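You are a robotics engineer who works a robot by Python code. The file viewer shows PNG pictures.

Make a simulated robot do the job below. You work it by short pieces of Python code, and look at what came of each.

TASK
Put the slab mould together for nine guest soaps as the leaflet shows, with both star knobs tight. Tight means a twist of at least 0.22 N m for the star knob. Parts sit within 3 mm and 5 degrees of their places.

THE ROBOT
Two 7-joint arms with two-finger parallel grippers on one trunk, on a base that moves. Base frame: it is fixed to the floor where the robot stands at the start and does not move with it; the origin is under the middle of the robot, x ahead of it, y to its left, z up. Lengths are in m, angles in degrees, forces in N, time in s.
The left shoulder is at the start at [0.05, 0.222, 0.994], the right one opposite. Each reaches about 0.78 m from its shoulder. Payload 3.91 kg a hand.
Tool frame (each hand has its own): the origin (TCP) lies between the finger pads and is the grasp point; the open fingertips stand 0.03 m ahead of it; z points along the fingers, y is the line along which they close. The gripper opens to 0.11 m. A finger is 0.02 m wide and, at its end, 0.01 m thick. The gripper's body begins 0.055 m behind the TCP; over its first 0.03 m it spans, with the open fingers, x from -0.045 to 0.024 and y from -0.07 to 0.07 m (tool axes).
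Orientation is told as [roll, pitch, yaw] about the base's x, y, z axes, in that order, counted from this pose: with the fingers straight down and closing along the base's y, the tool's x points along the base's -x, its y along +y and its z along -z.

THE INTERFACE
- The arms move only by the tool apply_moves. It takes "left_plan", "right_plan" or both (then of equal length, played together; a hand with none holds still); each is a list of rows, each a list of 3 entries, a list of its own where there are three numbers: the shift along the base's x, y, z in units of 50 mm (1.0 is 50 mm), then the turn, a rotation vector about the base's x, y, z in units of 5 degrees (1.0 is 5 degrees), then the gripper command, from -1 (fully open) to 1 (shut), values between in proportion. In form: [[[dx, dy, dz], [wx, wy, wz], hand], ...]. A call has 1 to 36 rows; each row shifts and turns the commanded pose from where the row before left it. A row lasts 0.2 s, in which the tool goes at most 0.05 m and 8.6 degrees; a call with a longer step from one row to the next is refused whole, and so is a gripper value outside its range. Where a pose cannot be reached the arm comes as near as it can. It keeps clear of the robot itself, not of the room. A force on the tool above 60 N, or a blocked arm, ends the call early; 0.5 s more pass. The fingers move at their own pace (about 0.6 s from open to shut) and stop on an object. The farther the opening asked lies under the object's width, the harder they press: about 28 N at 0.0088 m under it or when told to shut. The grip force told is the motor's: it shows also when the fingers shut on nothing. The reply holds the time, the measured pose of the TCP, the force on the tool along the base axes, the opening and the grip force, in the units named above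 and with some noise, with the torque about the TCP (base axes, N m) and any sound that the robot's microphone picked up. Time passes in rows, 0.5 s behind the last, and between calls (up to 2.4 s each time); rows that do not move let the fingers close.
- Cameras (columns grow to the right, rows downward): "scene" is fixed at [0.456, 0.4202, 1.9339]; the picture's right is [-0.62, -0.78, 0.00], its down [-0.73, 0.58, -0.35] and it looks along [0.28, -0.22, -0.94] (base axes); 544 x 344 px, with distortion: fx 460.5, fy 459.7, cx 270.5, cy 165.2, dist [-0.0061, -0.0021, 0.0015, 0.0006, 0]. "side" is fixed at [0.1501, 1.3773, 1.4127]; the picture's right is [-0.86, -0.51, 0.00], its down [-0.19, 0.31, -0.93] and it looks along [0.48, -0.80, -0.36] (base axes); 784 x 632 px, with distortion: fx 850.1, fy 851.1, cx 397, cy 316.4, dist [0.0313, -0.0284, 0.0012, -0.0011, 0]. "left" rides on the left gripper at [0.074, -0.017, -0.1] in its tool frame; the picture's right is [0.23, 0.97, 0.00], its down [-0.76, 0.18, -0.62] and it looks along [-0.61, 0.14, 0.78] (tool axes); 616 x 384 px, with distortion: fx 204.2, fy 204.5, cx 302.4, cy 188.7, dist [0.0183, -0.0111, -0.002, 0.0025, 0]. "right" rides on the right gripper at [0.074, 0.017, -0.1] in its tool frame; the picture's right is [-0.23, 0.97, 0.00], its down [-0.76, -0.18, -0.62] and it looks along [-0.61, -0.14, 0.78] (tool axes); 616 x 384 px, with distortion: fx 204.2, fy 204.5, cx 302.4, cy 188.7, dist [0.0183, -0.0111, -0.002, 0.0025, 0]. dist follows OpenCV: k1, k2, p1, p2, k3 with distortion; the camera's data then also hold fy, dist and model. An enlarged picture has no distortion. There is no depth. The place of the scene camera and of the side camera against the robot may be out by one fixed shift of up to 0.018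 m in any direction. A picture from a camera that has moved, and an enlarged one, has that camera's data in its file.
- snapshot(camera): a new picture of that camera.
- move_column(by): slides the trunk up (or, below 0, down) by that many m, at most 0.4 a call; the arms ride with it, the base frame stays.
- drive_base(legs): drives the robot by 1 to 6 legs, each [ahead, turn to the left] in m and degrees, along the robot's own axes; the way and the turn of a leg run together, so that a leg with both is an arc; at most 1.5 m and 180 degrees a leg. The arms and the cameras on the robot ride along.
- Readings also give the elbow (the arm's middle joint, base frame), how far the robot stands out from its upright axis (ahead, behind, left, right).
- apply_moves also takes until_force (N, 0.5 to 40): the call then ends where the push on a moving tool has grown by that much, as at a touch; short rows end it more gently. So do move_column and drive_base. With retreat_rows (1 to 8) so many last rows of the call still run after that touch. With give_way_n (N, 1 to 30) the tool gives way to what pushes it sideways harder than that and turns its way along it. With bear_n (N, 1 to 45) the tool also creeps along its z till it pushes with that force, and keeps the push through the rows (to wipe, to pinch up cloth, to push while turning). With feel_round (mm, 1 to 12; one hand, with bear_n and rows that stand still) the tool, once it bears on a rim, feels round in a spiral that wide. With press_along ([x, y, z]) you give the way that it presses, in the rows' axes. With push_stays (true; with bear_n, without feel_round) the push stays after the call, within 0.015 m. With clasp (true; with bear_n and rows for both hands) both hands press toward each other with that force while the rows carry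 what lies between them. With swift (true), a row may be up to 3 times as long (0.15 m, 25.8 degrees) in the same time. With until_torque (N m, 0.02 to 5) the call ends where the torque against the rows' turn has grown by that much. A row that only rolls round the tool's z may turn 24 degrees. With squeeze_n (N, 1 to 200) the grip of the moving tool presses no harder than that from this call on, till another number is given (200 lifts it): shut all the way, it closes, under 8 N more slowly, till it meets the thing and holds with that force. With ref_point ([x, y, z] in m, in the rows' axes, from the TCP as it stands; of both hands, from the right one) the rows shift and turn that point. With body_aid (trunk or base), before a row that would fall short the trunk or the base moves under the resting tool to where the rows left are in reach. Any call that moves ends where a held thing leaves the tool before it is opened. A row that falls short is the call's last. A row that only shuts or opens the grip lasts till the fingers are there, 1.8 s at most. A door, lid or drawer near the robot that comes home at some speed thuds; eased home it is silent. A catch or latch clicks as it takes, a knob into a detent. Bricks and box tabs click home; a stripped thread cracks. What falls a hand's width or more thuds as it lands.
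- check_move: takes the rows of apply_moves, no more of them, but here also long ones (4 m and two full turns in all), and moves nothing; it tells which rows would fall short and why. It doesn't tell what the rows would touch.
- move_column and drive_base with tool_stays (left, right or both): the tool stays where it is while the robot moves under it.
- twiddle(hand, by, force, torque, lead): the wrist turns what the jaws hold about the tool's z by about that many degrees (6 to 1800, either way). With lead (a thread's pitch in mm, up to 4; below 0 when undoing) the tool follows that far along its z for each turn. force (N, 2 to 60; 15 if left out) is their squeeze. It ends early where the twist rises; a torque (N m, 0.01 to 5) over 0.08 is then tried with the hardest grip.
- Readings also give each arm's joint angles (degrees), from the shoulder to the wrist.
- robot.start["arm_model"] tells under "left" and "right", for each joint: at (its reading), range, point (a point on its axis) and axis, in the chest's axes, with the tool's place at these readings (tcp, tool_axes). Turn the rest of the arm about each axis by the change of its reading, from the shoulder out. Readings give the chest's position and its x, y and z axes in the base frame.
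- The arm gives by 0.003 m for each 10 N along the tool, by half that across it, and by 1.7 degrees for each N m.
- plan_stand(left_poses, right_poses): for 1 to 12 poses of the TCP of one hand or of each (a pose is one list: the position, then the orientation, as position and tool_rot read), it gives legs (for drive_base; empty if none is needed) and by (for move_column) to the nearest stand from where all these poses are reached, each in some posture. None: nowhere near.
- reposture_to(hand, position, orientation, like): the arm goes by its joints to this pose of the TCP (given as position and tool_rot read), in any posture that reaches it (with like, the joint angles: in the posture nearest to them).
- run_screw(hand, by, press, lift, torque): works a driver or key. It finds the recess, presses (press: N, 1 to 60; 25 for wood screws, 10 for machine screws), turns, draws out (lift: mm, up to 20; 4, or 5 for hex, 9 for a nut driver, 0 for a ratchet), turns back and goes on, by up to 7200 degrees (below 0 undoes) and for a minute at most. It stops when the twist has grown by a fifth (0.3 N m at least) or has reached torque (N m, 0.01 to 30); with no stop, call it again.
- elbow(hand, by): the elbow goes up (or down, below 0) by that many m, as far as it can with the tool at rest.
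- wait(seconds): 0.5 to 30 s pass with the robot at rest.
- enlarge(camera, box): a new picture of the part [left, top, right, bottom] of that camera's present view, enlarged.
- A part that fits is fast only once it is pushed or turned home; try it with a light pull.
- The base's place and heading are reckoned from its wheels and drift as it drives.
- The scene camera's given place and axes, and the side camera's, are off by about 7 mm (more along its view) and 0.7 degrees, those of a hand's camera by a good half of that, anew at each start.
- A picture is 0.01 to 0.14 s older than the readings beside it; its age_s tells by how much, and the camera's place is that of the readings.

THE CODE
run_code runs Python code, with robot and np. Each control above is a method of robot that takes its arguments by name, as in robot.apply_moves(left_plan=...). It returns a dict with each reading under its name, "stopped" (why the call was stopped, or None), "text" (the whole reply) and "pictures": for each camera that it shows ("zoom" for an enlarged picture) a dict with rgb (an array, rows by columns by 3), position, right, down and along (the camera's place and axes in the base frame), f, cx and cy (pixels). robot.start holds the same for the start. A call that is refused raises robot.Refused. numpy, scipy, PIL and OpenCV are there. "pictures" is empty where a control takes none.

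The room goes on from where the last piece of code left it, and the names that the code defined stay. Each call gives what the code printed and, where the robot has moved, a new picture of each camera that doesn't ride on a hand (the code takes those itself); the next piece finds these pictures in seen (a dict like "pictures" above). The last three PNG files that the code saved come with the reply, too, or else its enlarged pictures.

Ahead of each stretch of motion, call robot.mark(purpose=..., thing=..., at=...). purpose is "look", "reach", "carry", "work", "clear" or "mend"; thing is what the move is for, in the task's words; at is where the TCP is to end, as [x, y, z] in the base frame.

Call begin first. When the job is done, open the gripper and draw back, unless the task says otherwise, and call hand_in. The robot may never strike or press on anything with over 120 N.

Request:
begin()

```text
The code runs in /workdir/runs/start0.
time_s: 0.0
left_position: [0.3704, 0.1629, 1.0827]
left_tool_rot: [0.0, 0.0, 0.2]
left_contact_force: [-0.1, -0.2, 0.3]
left_moment: [-0.02, 0.01, -0.03]
left_gripper_width: 0.1099
left_grasp_force: 0.0
left_joint angles: [125.8, 37.6, -82.6, 93.9, -57.0, 115.2, -114.2]
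left_elbow: [0.2463, 0.3872, 1.1411]
right_position: [0.4258, -0.1894, 1.1301]
right_tool_rot: [0.0, 0.1, -0.1]
right_contact_force: [-0.3, 0.0, -0.1]
right_moment: [-0.02, -0.01, 0.02]
right_gripper_width: 0.1101
right_grasp_force: 0.0
right_joint angles: [137.6, 30.6, -101.5, 71.4, -54.3, 115.2, -135.2]
right_elbow: [0.234, -0.3561, 1.1883]
trunk travel left (down, up): [-0.236, 0.246]
robot x, y, heading: [0.0013, -0.0016, -0.2]
stands out: [0.474, 0.293, 0.453, 0.425]
chest position: [-0.0003, -0.0006, 0.9929]
chest axes: [[1.0, 0.0, 0.0], [0.0, 1.0, 0.0], [0.0, 0.0, 1.0]]
at 0 s; pictures: scene, side
```

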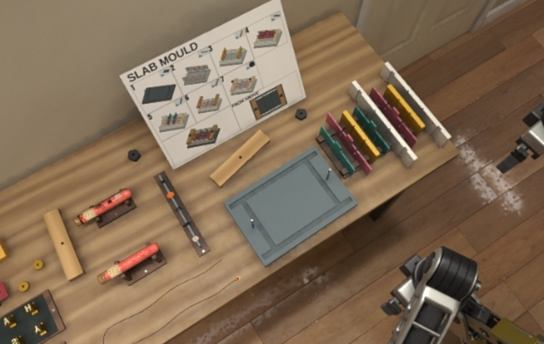

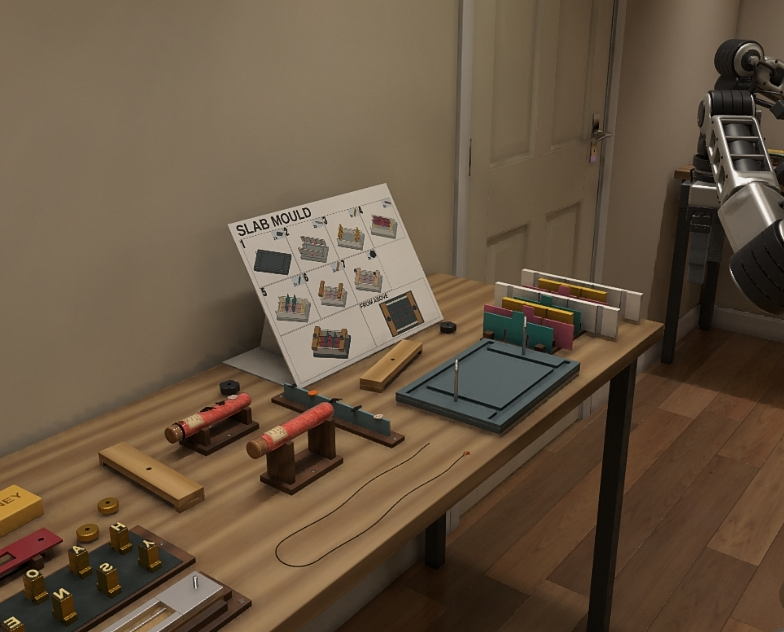

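```python
from PIL import Image
import numpy as np
print(robot.start.keys())
def save(p,name): Image.fromarray(np.asarray(p['rgb']).astype(np.uint8)).save(name)
r=robot.enlarge(camera="scene",box=[115,0,315,170]); z=r['pictures']['zoom']; print(r['text'], z['rgb'].shape); save(z,'a.png')
r=robot.enlarge(camera="side",box=[220,175,450,390]); z=r['pictures']['zoom']; print(r['text'], z['rgb'].shape); save(z,'b.png')
print({k:v for k,v in z.items() if k!='rgb'})
print(robot.start['arm_model'])
```

```text
dict_keys(['stopped', 'text', 'time_s', 'left_position', 'left_tool_rot', 'left_contact_force', 'left_moment', 'left_gripper_width', 'left_grasp_force', 'left_joint angles', 'left_elbow', 'right_position', 'right_tool_rot', 'right_contact_force', 'right_moment', 'right_gripper_width', 'right_grasp_force', 'right_joint angles', 'right_elbow', 'trunk travel left (down, up)', 'robot x, y, heading', 'stands out', 'chest position', 'chest axes', 'pictures', 'arm_model'])
2.02 times; it has an f, cx and cy of its own (346, 544, 3)
2.96 times; it has an f, cx and cy of its own (636, 784, 3)
{'position': array([0.1501, 1.3773, 1.4127]), 'right': array([-0.8578, -0.514 ,  0.    ]), 'down': array([-0.1852,  0.3092, -0.9328]), 'along': array([ 0.4794, -0.8002, -0.3604]), 'f': 2519.2, 'cx': 575.1, 'cy': 418.4, 'age_s': 0.015}
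{'left': {'at': [125.8, 37.64, -82.62, 93.91, -56.99, 115.16, -114.16], 'range': [[-66.0, 170.0], [-23.0, 147.0], [-147.0, 147.0], [2.0, 144.0], [-164.0, 164.0], [-115.0, 115.0], [-172.0, 172.0]], 'point': [[0.05, 0.1578, 0.0], [0.05, 0.2222, 0.0], [0.1073, 0.2768, 0.0414], [0.2494, 0.3883, 0.147], [0.2971, 0.3234, 0.1961], [0.3698, 0.1618, 0.2795], [0.3698, 0.1618, 0.2245]], 'axis': [[0.0, -1.0, 0.0], [-0.585, 0.0, 0.8111], [-0.6422, -0.6108, -0.4632], [0.6437, -0.1017, -0.7585], [-0.3714, 0.8251, -0.4258], [0.9118, 0.4107, 0.0005], [-0.0008, 0.0005, 1.0]], 'slides': [False, False, False, False, False, False, False], 'tcp': [0.3699, 0.1617, 0.0895], 'tool_axes': [[-1.0, -0.0015, -0.0008], [-0.0015, 1.0, -0.0005], [0.0008, -0.0005, -1.0]]}, 'right': {'at': [137.61, 30.6, -101.53, 71.36, -54.28, 115.16, -135.2], 'range': [[-66.0, 170.0], [-23.0, 147.0], [-147.0, 147.0], [2.0, 144.0], [-164.0, 164.0], [-115.0, 115.0], [-172.0, 172.0]], 'point': [[0.05, -0.1578, 0.0], [0.05, -0.2222, 0.0], [0.1018, -0.2677, 0.0568], [0.2324, -0.3569, 0.1939], [0.2996, -0.3133, 0.2436], [0.4257, -0.1886, 0.3267], [0.4257, -0.1886, 0.2717]], 'axis': [[0.0, -1.0, 0.0], [0.7386, 0.0, -0.6742], [0.5803, -0.5091, 0.6357], [-0.6551, 0.172, 0.7357], [0.644, 0.6364, 0.4246], [-0.7033, 0.7109, 0.0012], [-0.0012, 0.0004, -1.0]], 'slides': [False, False, False, False, False, False, False], 'tcp': [0.4255, -0.1886, 0.1367], 'tool_axes': [[-1.0, 0.0019, 0.0012], [0.0019, 1.0, 0.0004], [-0.0012, 0.0004, -1.0]]}}
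at 0 s; pictures: a.png, b.png
```

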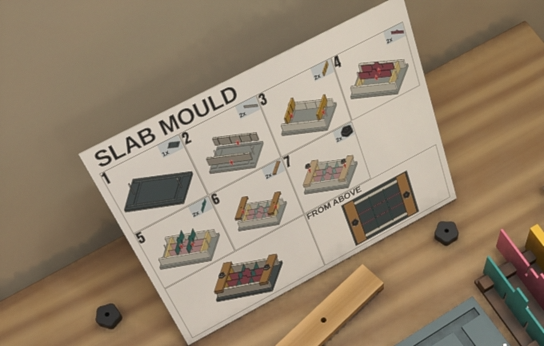

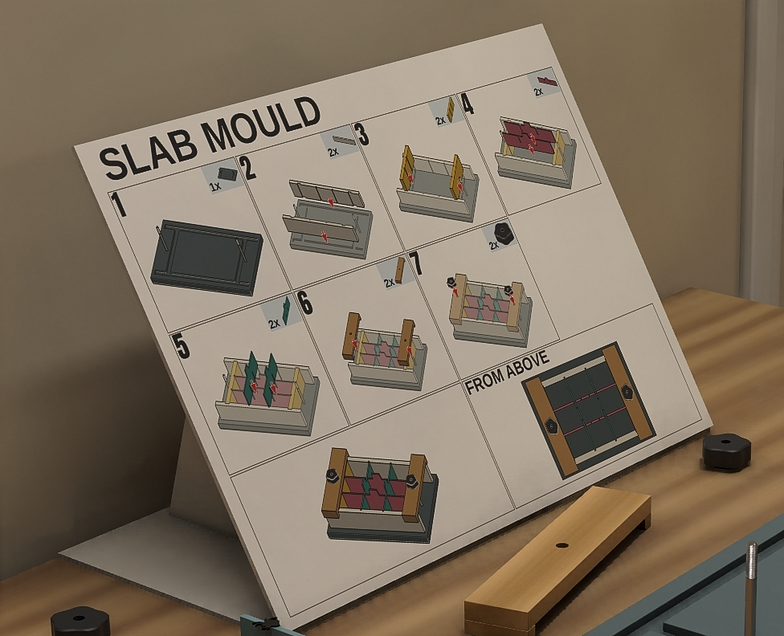

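```python
def zoom(cam,box,name=None):
    r=robot.enlarge(camera=cam,box=box); z=r['pictures']['zoom']
    if name: save(z,name)
    print(r['text'], z['rgb'].shape)
    return z
z=zoom("side",[245,215,350,300],'a.png')
z=zoom("side",[320,190,425,275],'b.png')
z=zoom("side",[260,260,390,365],'c.png')
```

```text
7.48 times; it has an f, cx and cy of its own (636, 784, 3)
7.47 times; it has an f, cx and cy of its own (636, 784, 3)
6.04 times; it has an f, cx and cy of its own (636, 784, 3)
at 0 s; pictures: a.png, b.png, c.png
```

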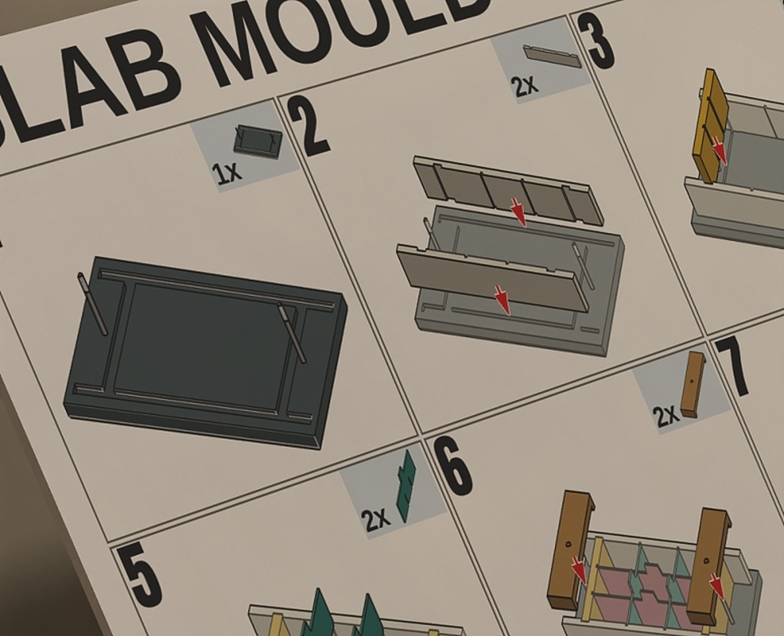

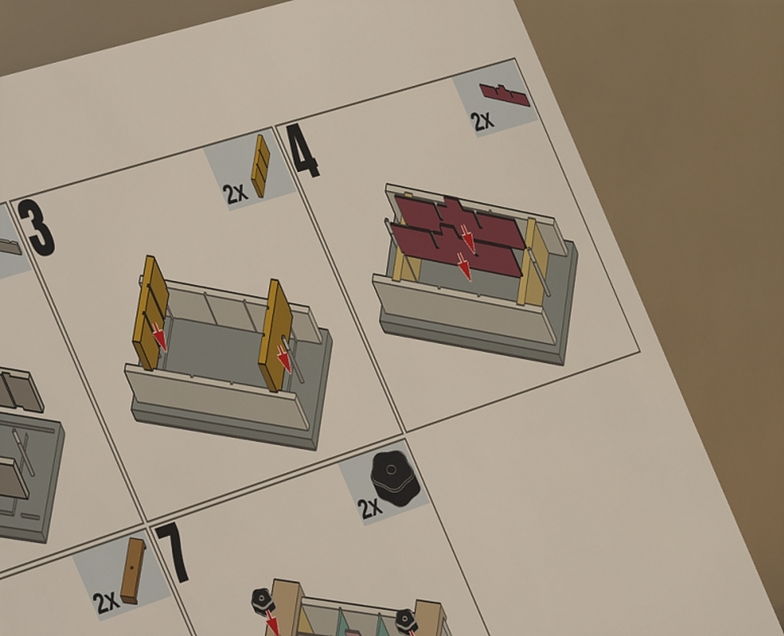

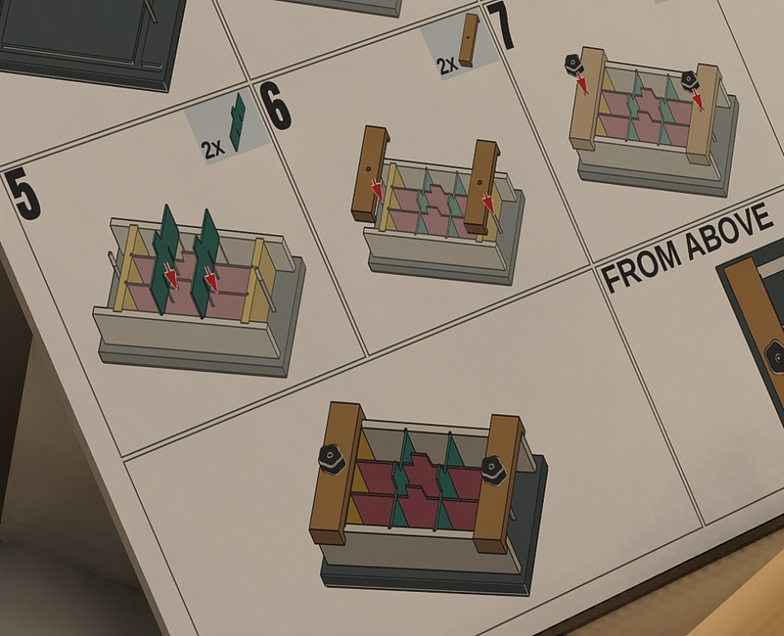

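```python
z=zoom("side",[470,250,655,380],'a.png')
z=zoom("scene",[305,50,465,185],'b.png')
z=zoom("side",[385,300,595,450],'c.png')
```

```text
4.25 times; it has an f, cx and cy of its own (636, 784, 3)
2.55 times; it has an f, cx and cy of its own (346, 544, 3)
3.74 times; it has an f, cx and cy of its own (636, 784, 3)
at 0 s; pictures: a.png, b.png, c.png
```

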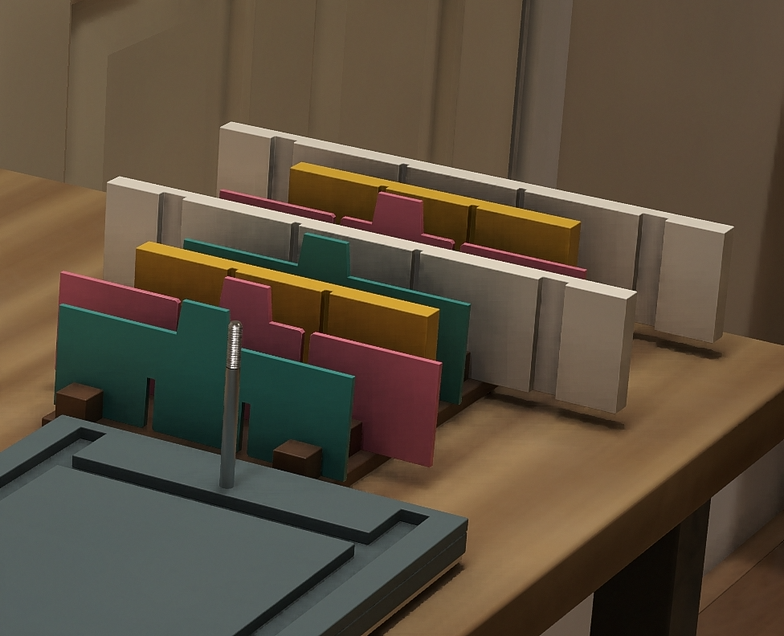

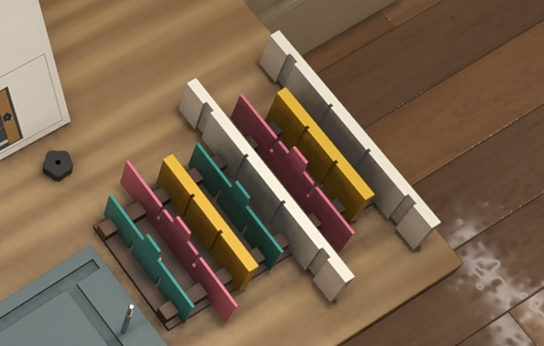

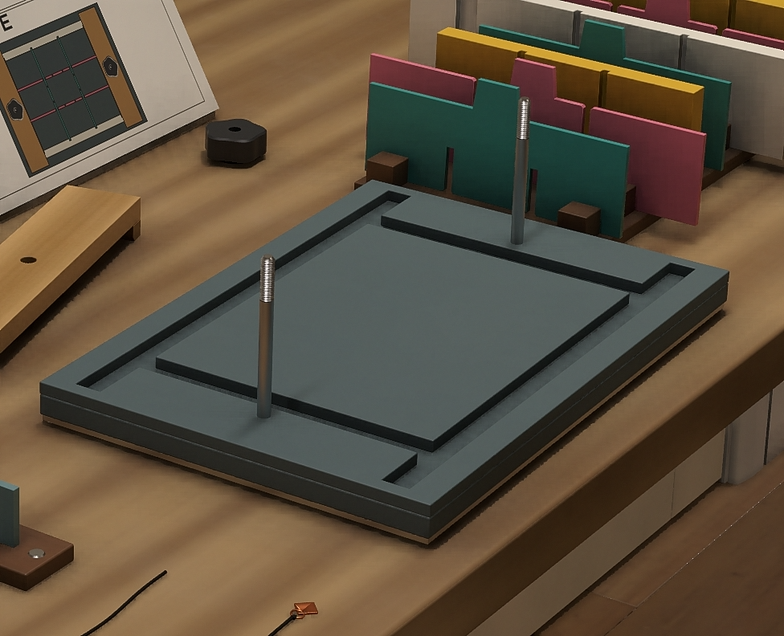

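```python
z=zoom("side",[355,270,445,345],'a.png')
z=zoom("side",[85,360,275,520],'b.png')
z=zoom("side",[345,305,470,405],'c.png')
```

```text
8.49 times; it has an f, cx and cy of its own (636, 784, 3)
3.99 times; it has an f, cx and cy of its own (636, 784, 3)
6.27 times; it has an f, cx and cy of its own (636, 784, 3)
at 0 s; pictures: a.png, b.png, c.png
```

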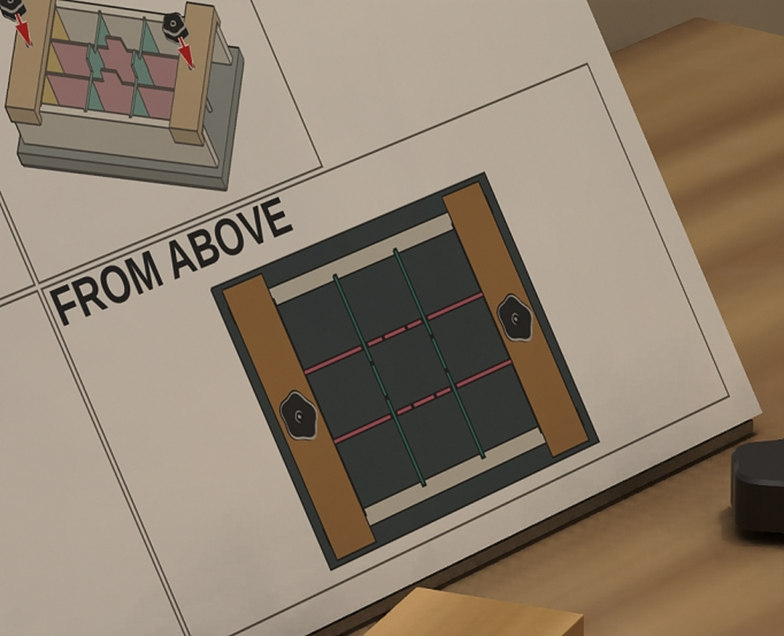

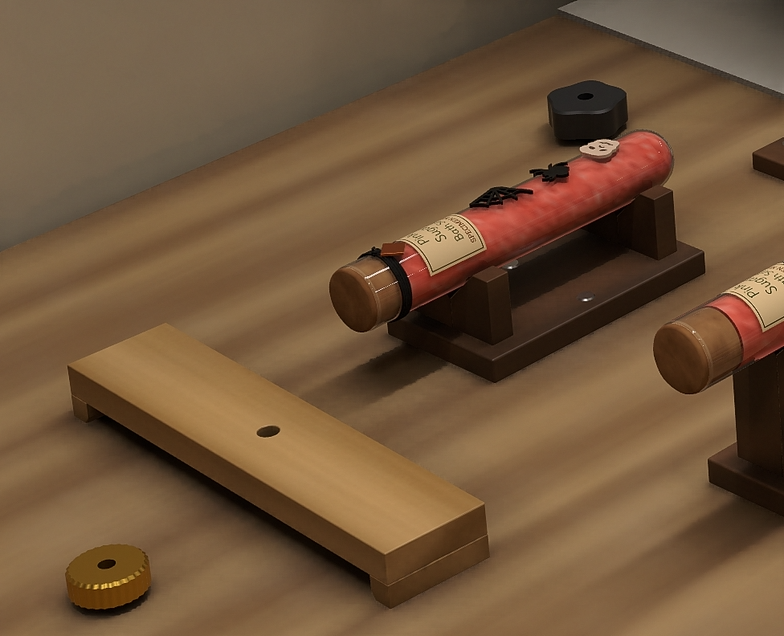

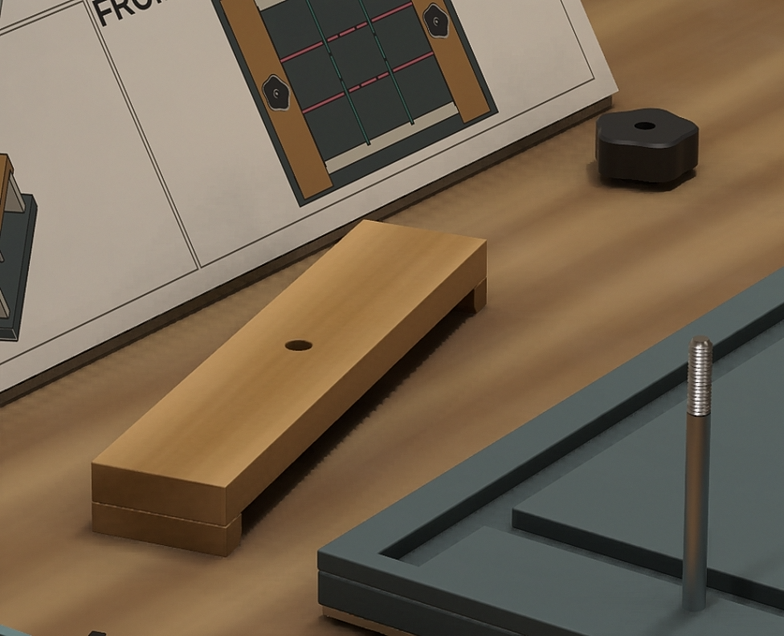

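```python
for c in ['left','right']:
    r=robot.snapshot(camera=c); p=r['pictures'][c]; save(p,c+'.png'); print(r['text'],{k:v for k,v in p.items() if k!='rgb'})
for c in ['scene','side']:
    p=robot.start['pictures'][c]; print({k:v for k,v in p.items() if k!='rgb'})
```

```text
taken {'position': array([0.2955, 0.1434, 1.1832]), 'right': array([-0.2289,  0.9734, -0.0019]), 'down': array([0.7616, 0.1804, 0.6225]), 'along': array([ 0.6063,  0.141 , -0.7827]), 'f': 204.2, 'cx': 302.4, 'cy': 188.7, 'fy': 204.5, 'dist': array([ 0.0183, -0.0111, -0.002 ,  0.0025,  0.    ]), 'model': 'radial', 'age_s': 0.016}
taken {'position': array([ 0.353 , -0.1706,  1.2325]), 'right': array([ 2.286e-01,  9.735e-01, -1.000e-04]), 'down': array([ 0.7622, -0.1789,  0.6222]), 'along': array([ 0.6057, -0.1422, -0.7829]), 'f': 204.2, 'cx': 302.4, 'cy': 188.7, 'fy': 204.5, 'dist': array([ 0.0183, -0.0111, -0.002 ,  0.0025,  0.    ]), 'model': 'radial', 'age_s': 0.027}
{'position': array([0.456 , 0.4202, 1.9339]), 'right': array([-0.6219, -0.7831,  0.    ]), 'down': array([-0.7327,  0.5819, -0.353 ]), 'along': array([ 0.2764, -0.2195, -0.9356]), 'f': 460.5, 'cx': 270.5, 'cy': 165.2, 'fy': 459.7, 'dist': array([-0.0061, -0.0021,  0.0015,  0.0006,  0.    ]), 'model': 'radial', 'age_s': 0.033}
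{'position': array([0.1501, 1.3773, 1.4127]), 'right': array([-0.8578, -0.514 ,  0.    ]), 'down': array([-0.1852,  0.3092, -0.9328]), 'along': array([ 0.4794, -0.8002, -0.3604]), 'f': 850.1, 'cx': 397.0, 'cy': 316.4, 'fy': 851.1, 'dist': array([ 0.0313, -0.0284,  0.0012, -0.0011,  0.    ]), 'model': 'radial', 'age_s': 0.015}
at 0 s; pictures: left.png, right.png
```

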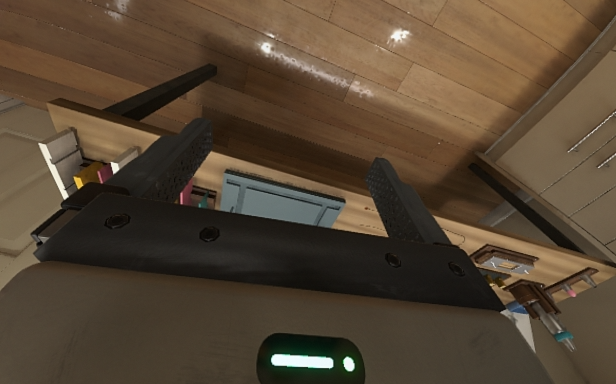

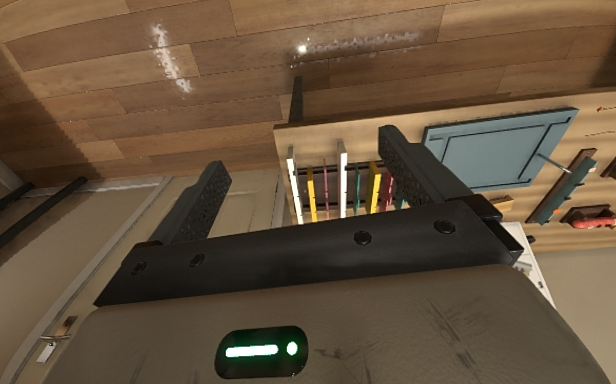

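```python
import cv2
from scipy.spatial.transform import Rotation as Rot
from scipy.optimize import least_squares
from PIL import ImageDraw
np.set_printoptions(precision=4,suppress=True,linewidth=150)
def camR(p):
    M=np.array([p['right'],p['down'],p['along']],float).T
    U,S,Vt=np.linalg.svd(M); return U@Vt
def norm_xy(p,u,v):
    if 'dist' in p:
        K=np.array([[p['f'],0,p['cx']],[0,p.get('fy',p['f']),p['cy']],[0,0,1.]])
        return cv2.undistortPoints(np.array([[[u,v]]],float),K,np.array(p['dist'],float))[0,0]
    return np.array([(u-p['cx'])/p['f'],(v-p['cy'])/p.get('fy',p['f'])])
def ray(p,u,v):
    x,y=norm_xy(p,u,v); d=camR(p)@np.array([x,y,1]); return np.array(p['position'],float),d/np.linalg.norm(d)
def proj(p,P):
    P=np.atleast_2d(np.array(P,float)); Q=(P-np.array(p['position']))@camR(p)
    x=Q[:,0]/Q[:,2]; y=Q[:,1]/Q[:,2]
    if 'dist' in p:
        k1,k2,p1,p2,k3=p['dist']; r2=x*x+y*y; k=1+k1*r2+k2*r2**2+k3*r2**3
        x,y=x*k+2*p1*x*y+p2*(r2+2*x*x), y*k+p1*(r2+2*y*y)+2*p2*x*y
    return np.stack([p['f']*x+p['cx'],p.get('fy',p['f'])*y+p['cy']],1)
def tri(obs):
    A=np.zeros((3,3));b=np.zeros(3);rs=[ray(*o) for o in obs]
    for o,d in rs:
        M=np.eye(3)-np.outer(d,d);A+=M;b+=M@o
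    P=np.linalg.solve(A,b)
    return P,[round(float(np.linalg.norm(np.cross(P-o,d))),4) for o,d in rs]
def onz(p,u,v,z):
    o,d=ray(p,u,v); return o+d*(z-o[2])/d[2]
Z={}
Z['sc_base']=zoom("scene",[205,140,375,270],'a.png')
Z['si_base']=zoom("side",[385,300,595,450],'b.png')
Z['r0_base']=zoom("right",[410,90,616,220],'c.png')
```

```text
2.66 times; it has an f, cx and cy of its own (346, 544, 3)
3.74 times; it has an f, cx and cy of its own (636, 784, 3)
2.90 times; it has an f, cx and cy of its own (385, 616, 3)
at 0 s; pictures: a.png, b.png, c.png
```

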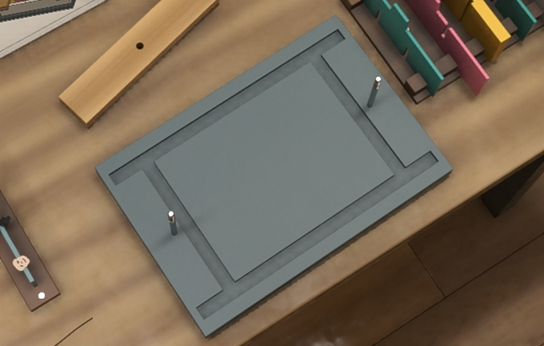

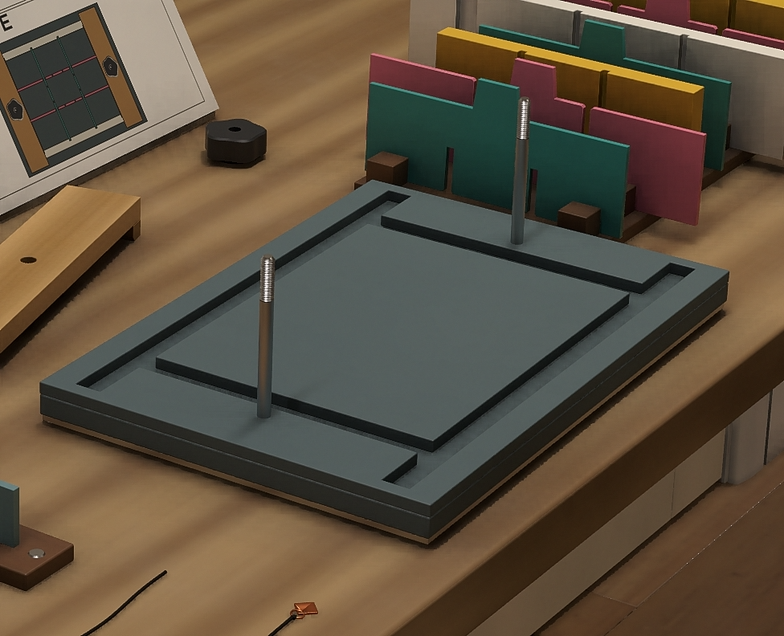

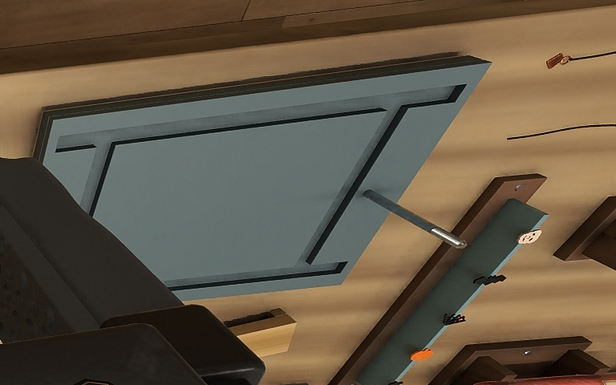

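```python
sc,si,r0=Z['sc_base'],Z['si_base'],Z['r0_base']
pts={'NL':[(sc,207,334),(si,430,505),(r0,491,62)],'NR':[(sc,452,169),(si,729,270),(r0,52,120)],'FR':[(sc,336,15),(si,375,180)],'FL':[(sc,96,168),(si,40,383),(r0,341,284)],
'sLtop':[(sc,171,213),(si,268,257),(r0,464,245)],'sLbot':[(sc,174,233),(si,264,415),(r0,367,193)],'sRtop':[(sc,378,78),(si,525,98)],'sRbot':[(sc,370,105),(si,517,241)],
'iNL':[(sc,235,279),(si,432,442),(r0,387,110)],'iNR':[(sc,393,176),(si,629,294),(r0,116,146)],'iFL':[(sc,155,162),(si,156,359),(r0,311,265)]}
for k,o in pts.items():
    print(k,tri(o[:2]), tri(o) if len(o)>2 else '', tri(o[1:]) if len(o)>2 else '')
```

```text
NL (array([0.5961, 0.3271, 0.8012]), [0.0025, 0.0025]) (array([0.5979, 0.3314, 0.8112]), [0.0069, 0.007, 0.0099]) (array([0.6011, 0.3367, 0.8104]), [0.0074, 0.0074])
NR (array([0.5719, 0.0461, 0.802 ]), [0.0018, 0.0018]) (array([0.5753, 0.0485, 0.8076]), [0.0057, 0.0051, 0.0093]) (array([0.5788, 0.0493, 0.8065]), [0.0068, 0.0068])
FR (array([0.7634, 0.0286, 0.8004]), [0.0013, 0.0013])  
FL (array([0.7865, 0.3135, 0.8013]), [0.003, 0.003]) (array([0.7887, 0.3153, 0.8109]), [0.0079, 0.0077, 0.0127]) (array([0.7939, 0.3175, 0.8104]), [0.0094, 0.0094])
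sLtop (array([0.6895, 0.2926, 0.8756]), [0.002, 0.002]) (array([0.6913, 0.2956, 0.8854]), [0.0062, 0.008, 0.0113]) (array([0.695 , 0.2987, 0.8849]), [0.009, 0.009])
sLbot (array([0.6886, 0.2935, 0.8029]), [0.0023, 0.0023]) (array([0.6913, 0.2958, 0.8116]), [0.0069, 0.0072, 0.0115]) (array([0.6955, 0.2982, 0.811 ]), [0.0088, 0.0088])
sRtop (array([0.6713, 0.065 , 0.8749]), [0.0015, 0.0015])  
sRbot (array([0.6703, 0.0652, 0.8017]), [0.0022, 0.0022])  
iNL (array([0.6193, 0.2753, 0.8005]), [0.0021, 0.0021]) (array([0.621 , 0.2796, 0.8102]), [0.0063, 0.007, 0.0099]) (array([0.6241, 0.284 , 0.8094]), [0.0076, 0.0076])
iNR (array([0.6022, 0.095 , 0.8017]), [0.0021, 0.0021]) (array([0.6058, 0.0975, 0.8086]), [0.0065, 0.0061, 0.0108]) (array([0.6099, 0.0986, 0.8074]), [0.008, 0.008])
iFL (array([0.756 , 0.2652, 0.8005]), [0.0028, 0.0028]) (array([0.7552, 0.2721, 0.8155]), [0.0082, 0.0102, 0.0125]) (array([0.7592, 0.2781, 0.8146]), [0.0101, 0.0101])
at 0 s; pictures: none, as the robot has not moved
```

```python
Z['sc_r1']=zoom("scene",[310,100,400,180],'a.png')
Z['sc_r2']=zoom("scene",[335,55,425,125],'b.png')
Z['sc_r3']=zoom("scene",[365,105,460,175],'c.png')
for n in 'abc':
    im=Image.open(n+'.png'); im.resize((im.width*2,im.height*2),Image.LANCZOS).save(n+'.png')
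```

```text
4.30 times; it has an f, cx and cy of its own (346, 544, 3)
4.91 times; it has an f, cx and cy of its own (346, 544, 3)
4.92 times; it has an f, cx and cy of its own (346, 544, 3)
at 0 s; pictures: a.png, b.png, c.png
```

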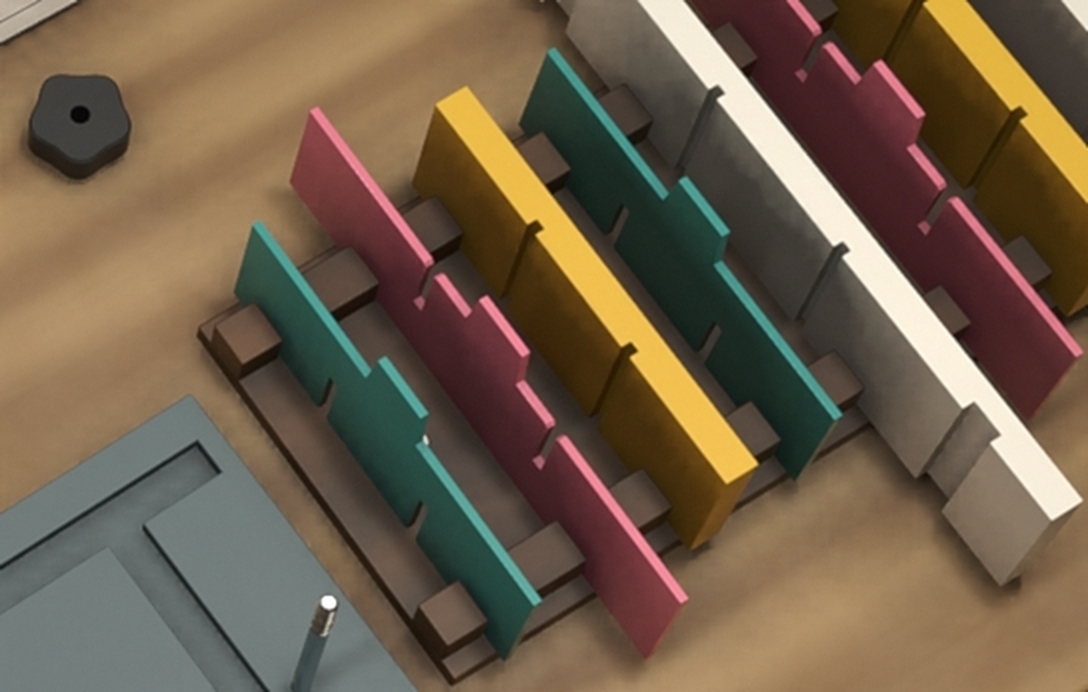

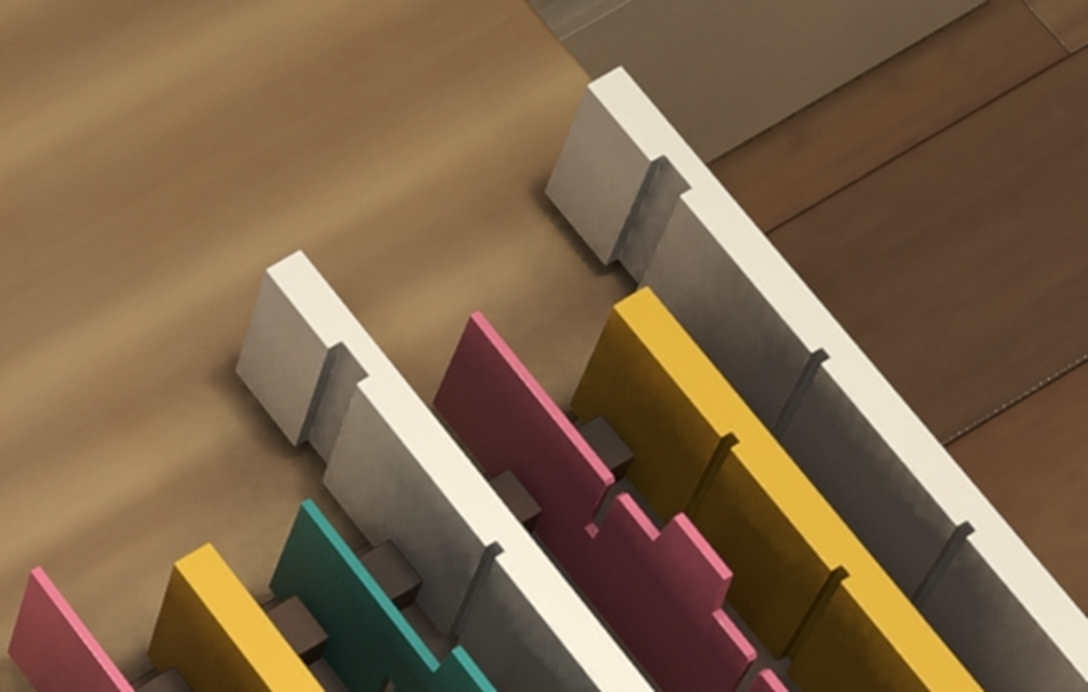

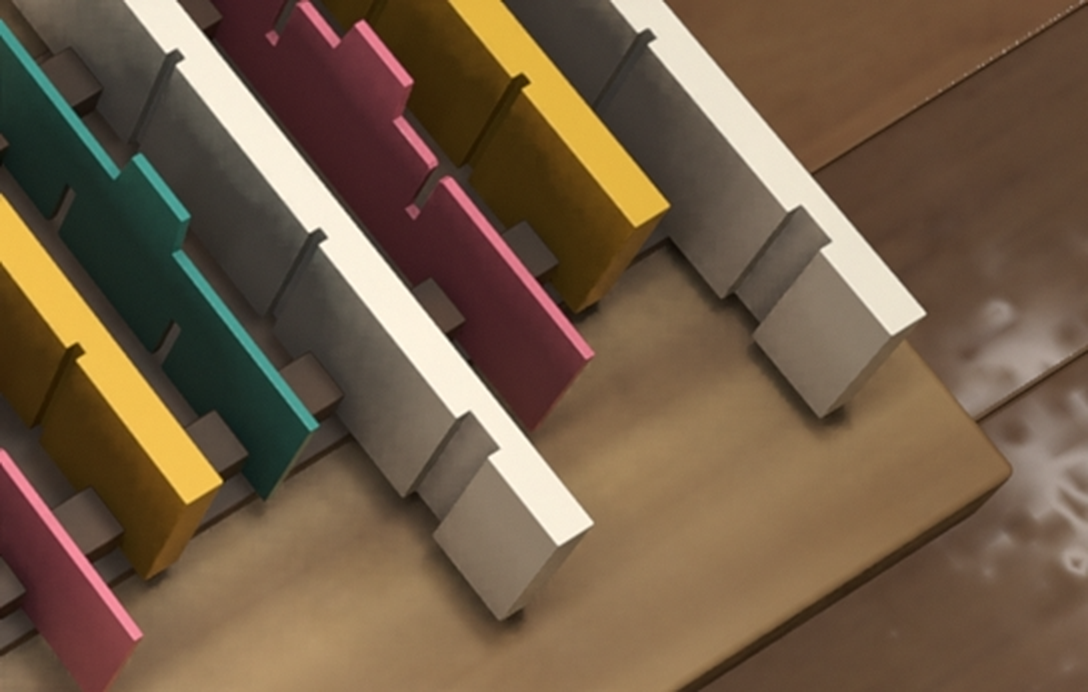

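```python
Z['si_r1']=zoom("side",[475,260,595,365],'a.png')
Z['si_r2']=zoom("side",[535,260,655,365],'b.png')
Z['r0_r']=zoom("right",[275,130,425,230],'c.png')
for n in 'abc':
    im=Image.open(n+'.png'); im.resize((im.width*2,im.height*2),Image.LANCZOS).save(n+'.png')
```

```text
6.07 times; it has an f, cx and cy of its own (636, 784, 3)
6.07 times; it has an f, cx and cy of its own (636, 784, 3)
3.86 times; it has an f, cx and cy of its own (385, 616, 3)
at 0 s; pictures: a.png, b.png, c.png
```

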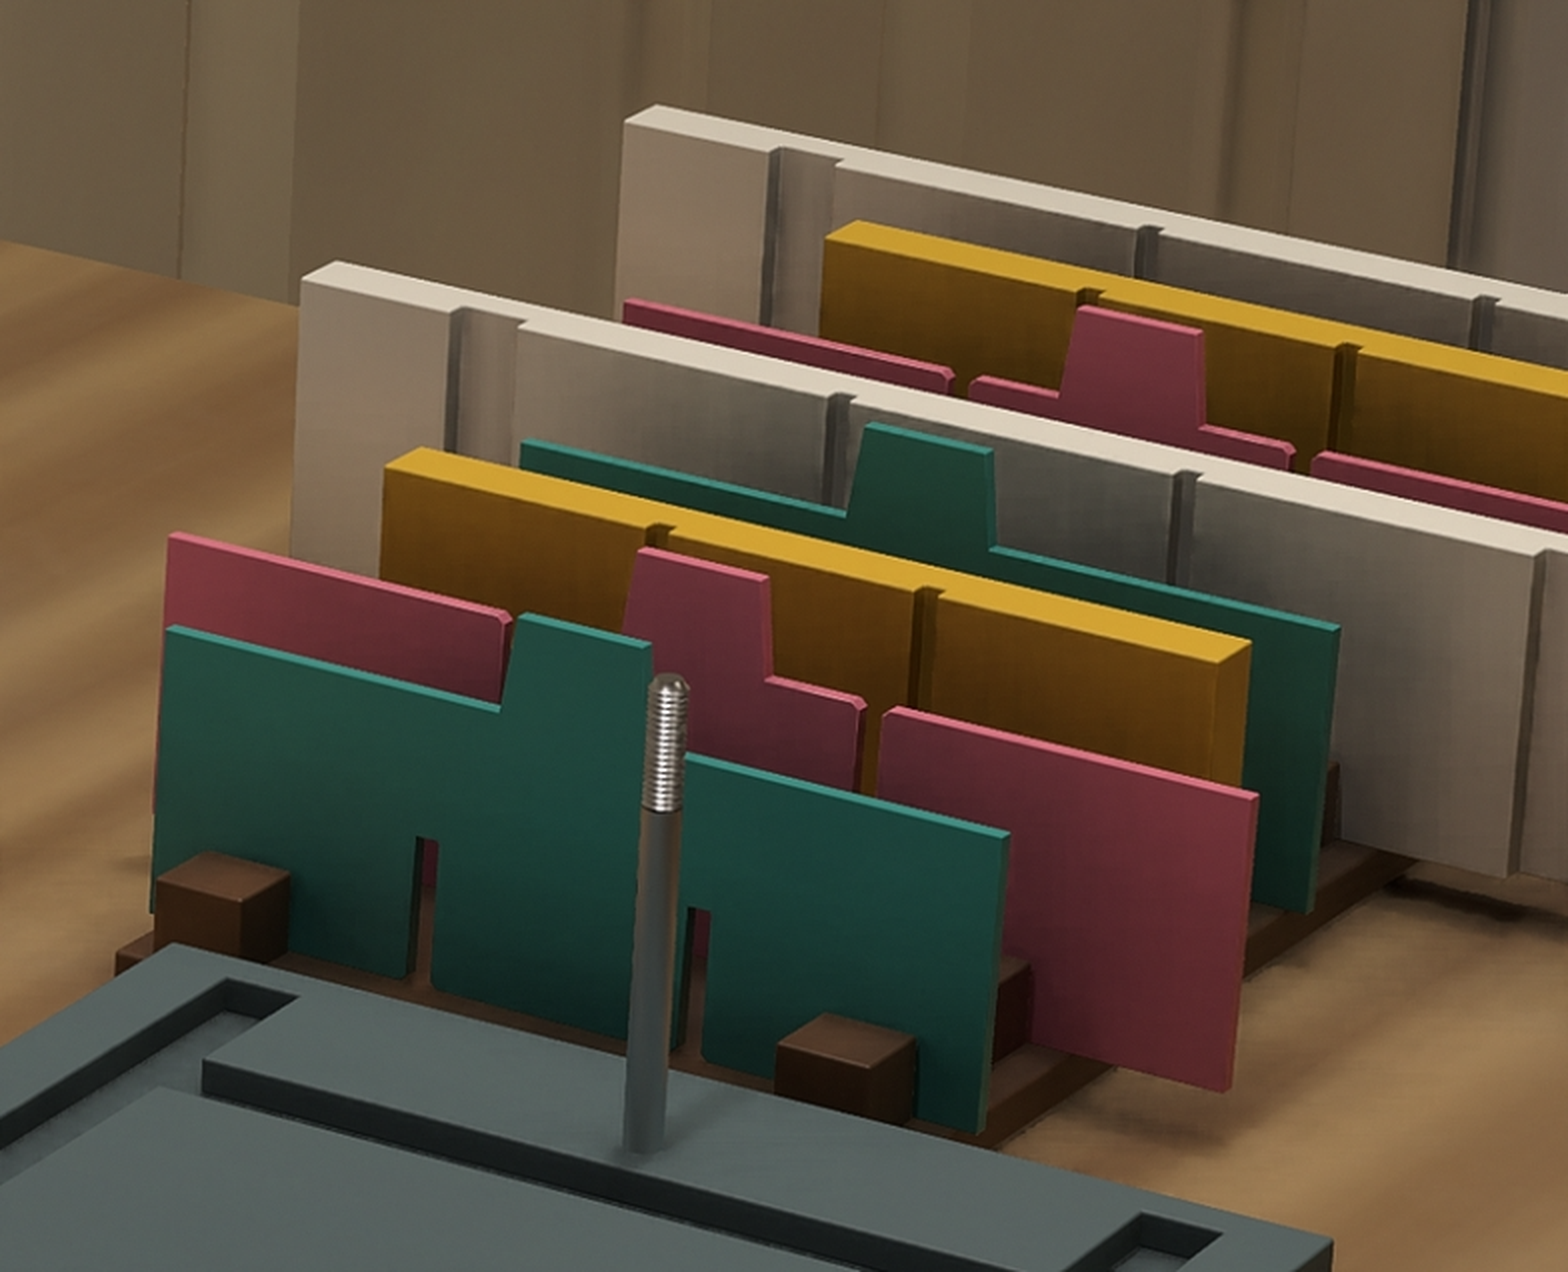

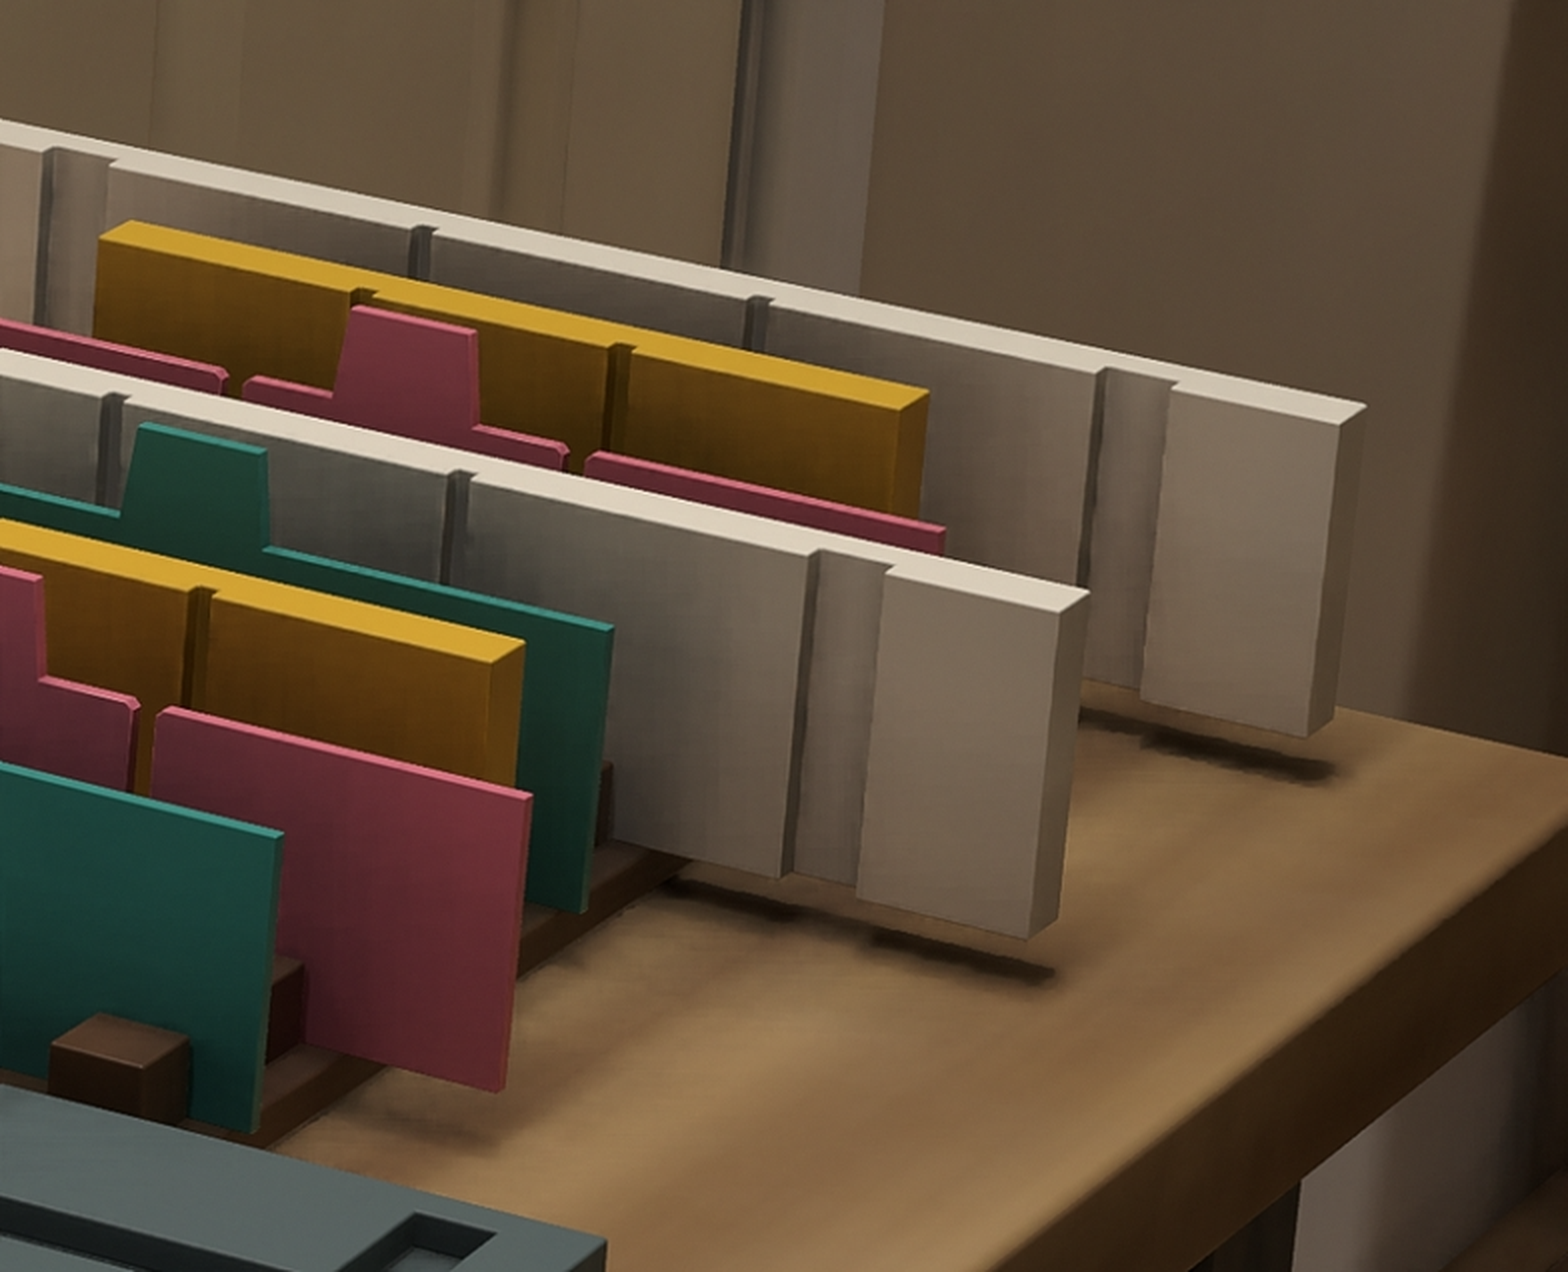

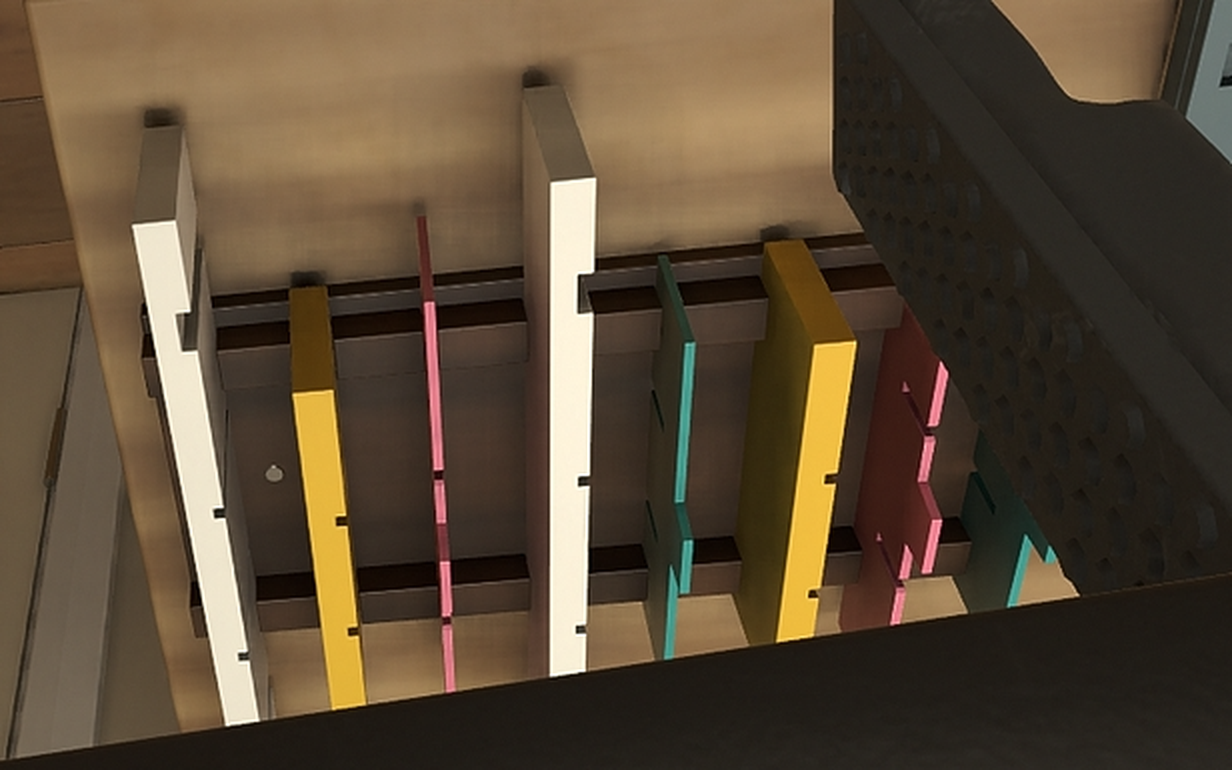

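```python
def up(n,k=2):
    im=Image.open(n); im.resize((im.width*k,im.height*k),Image.LANCZOS).save(n)
Z['sc_b1']=zoom("scene",[200,100,320,195],'a.png');up('a.png')
Z['sc_b2']=zoom("scene",[10,195,140,290],'b.png');up('b.png')
Z['sc_k2']=zoom("scene",[90,135,210,215],'c.png');up('c.png')
Z['si_b2']=zoom("side",[85,360,275,520])
Z['si_b1']=zoom("side",[345,305,470,405])
```

```text
3.63 times; it has an f, cx and cy of its own (346, 544, 3)
3.62 times; it has an f, cx and cy of its own (346, 544, 3)
4.30 times; it has an f, cx and cy of its own (346, 544, 3)
3.99 times; it has an f, cx and cy of its own (636, 784, 3)
6.27 times; it has an f, cx and cy of its own (636, 784, 3)
at 0 s; pictures: a.png, b.png, c.png
```

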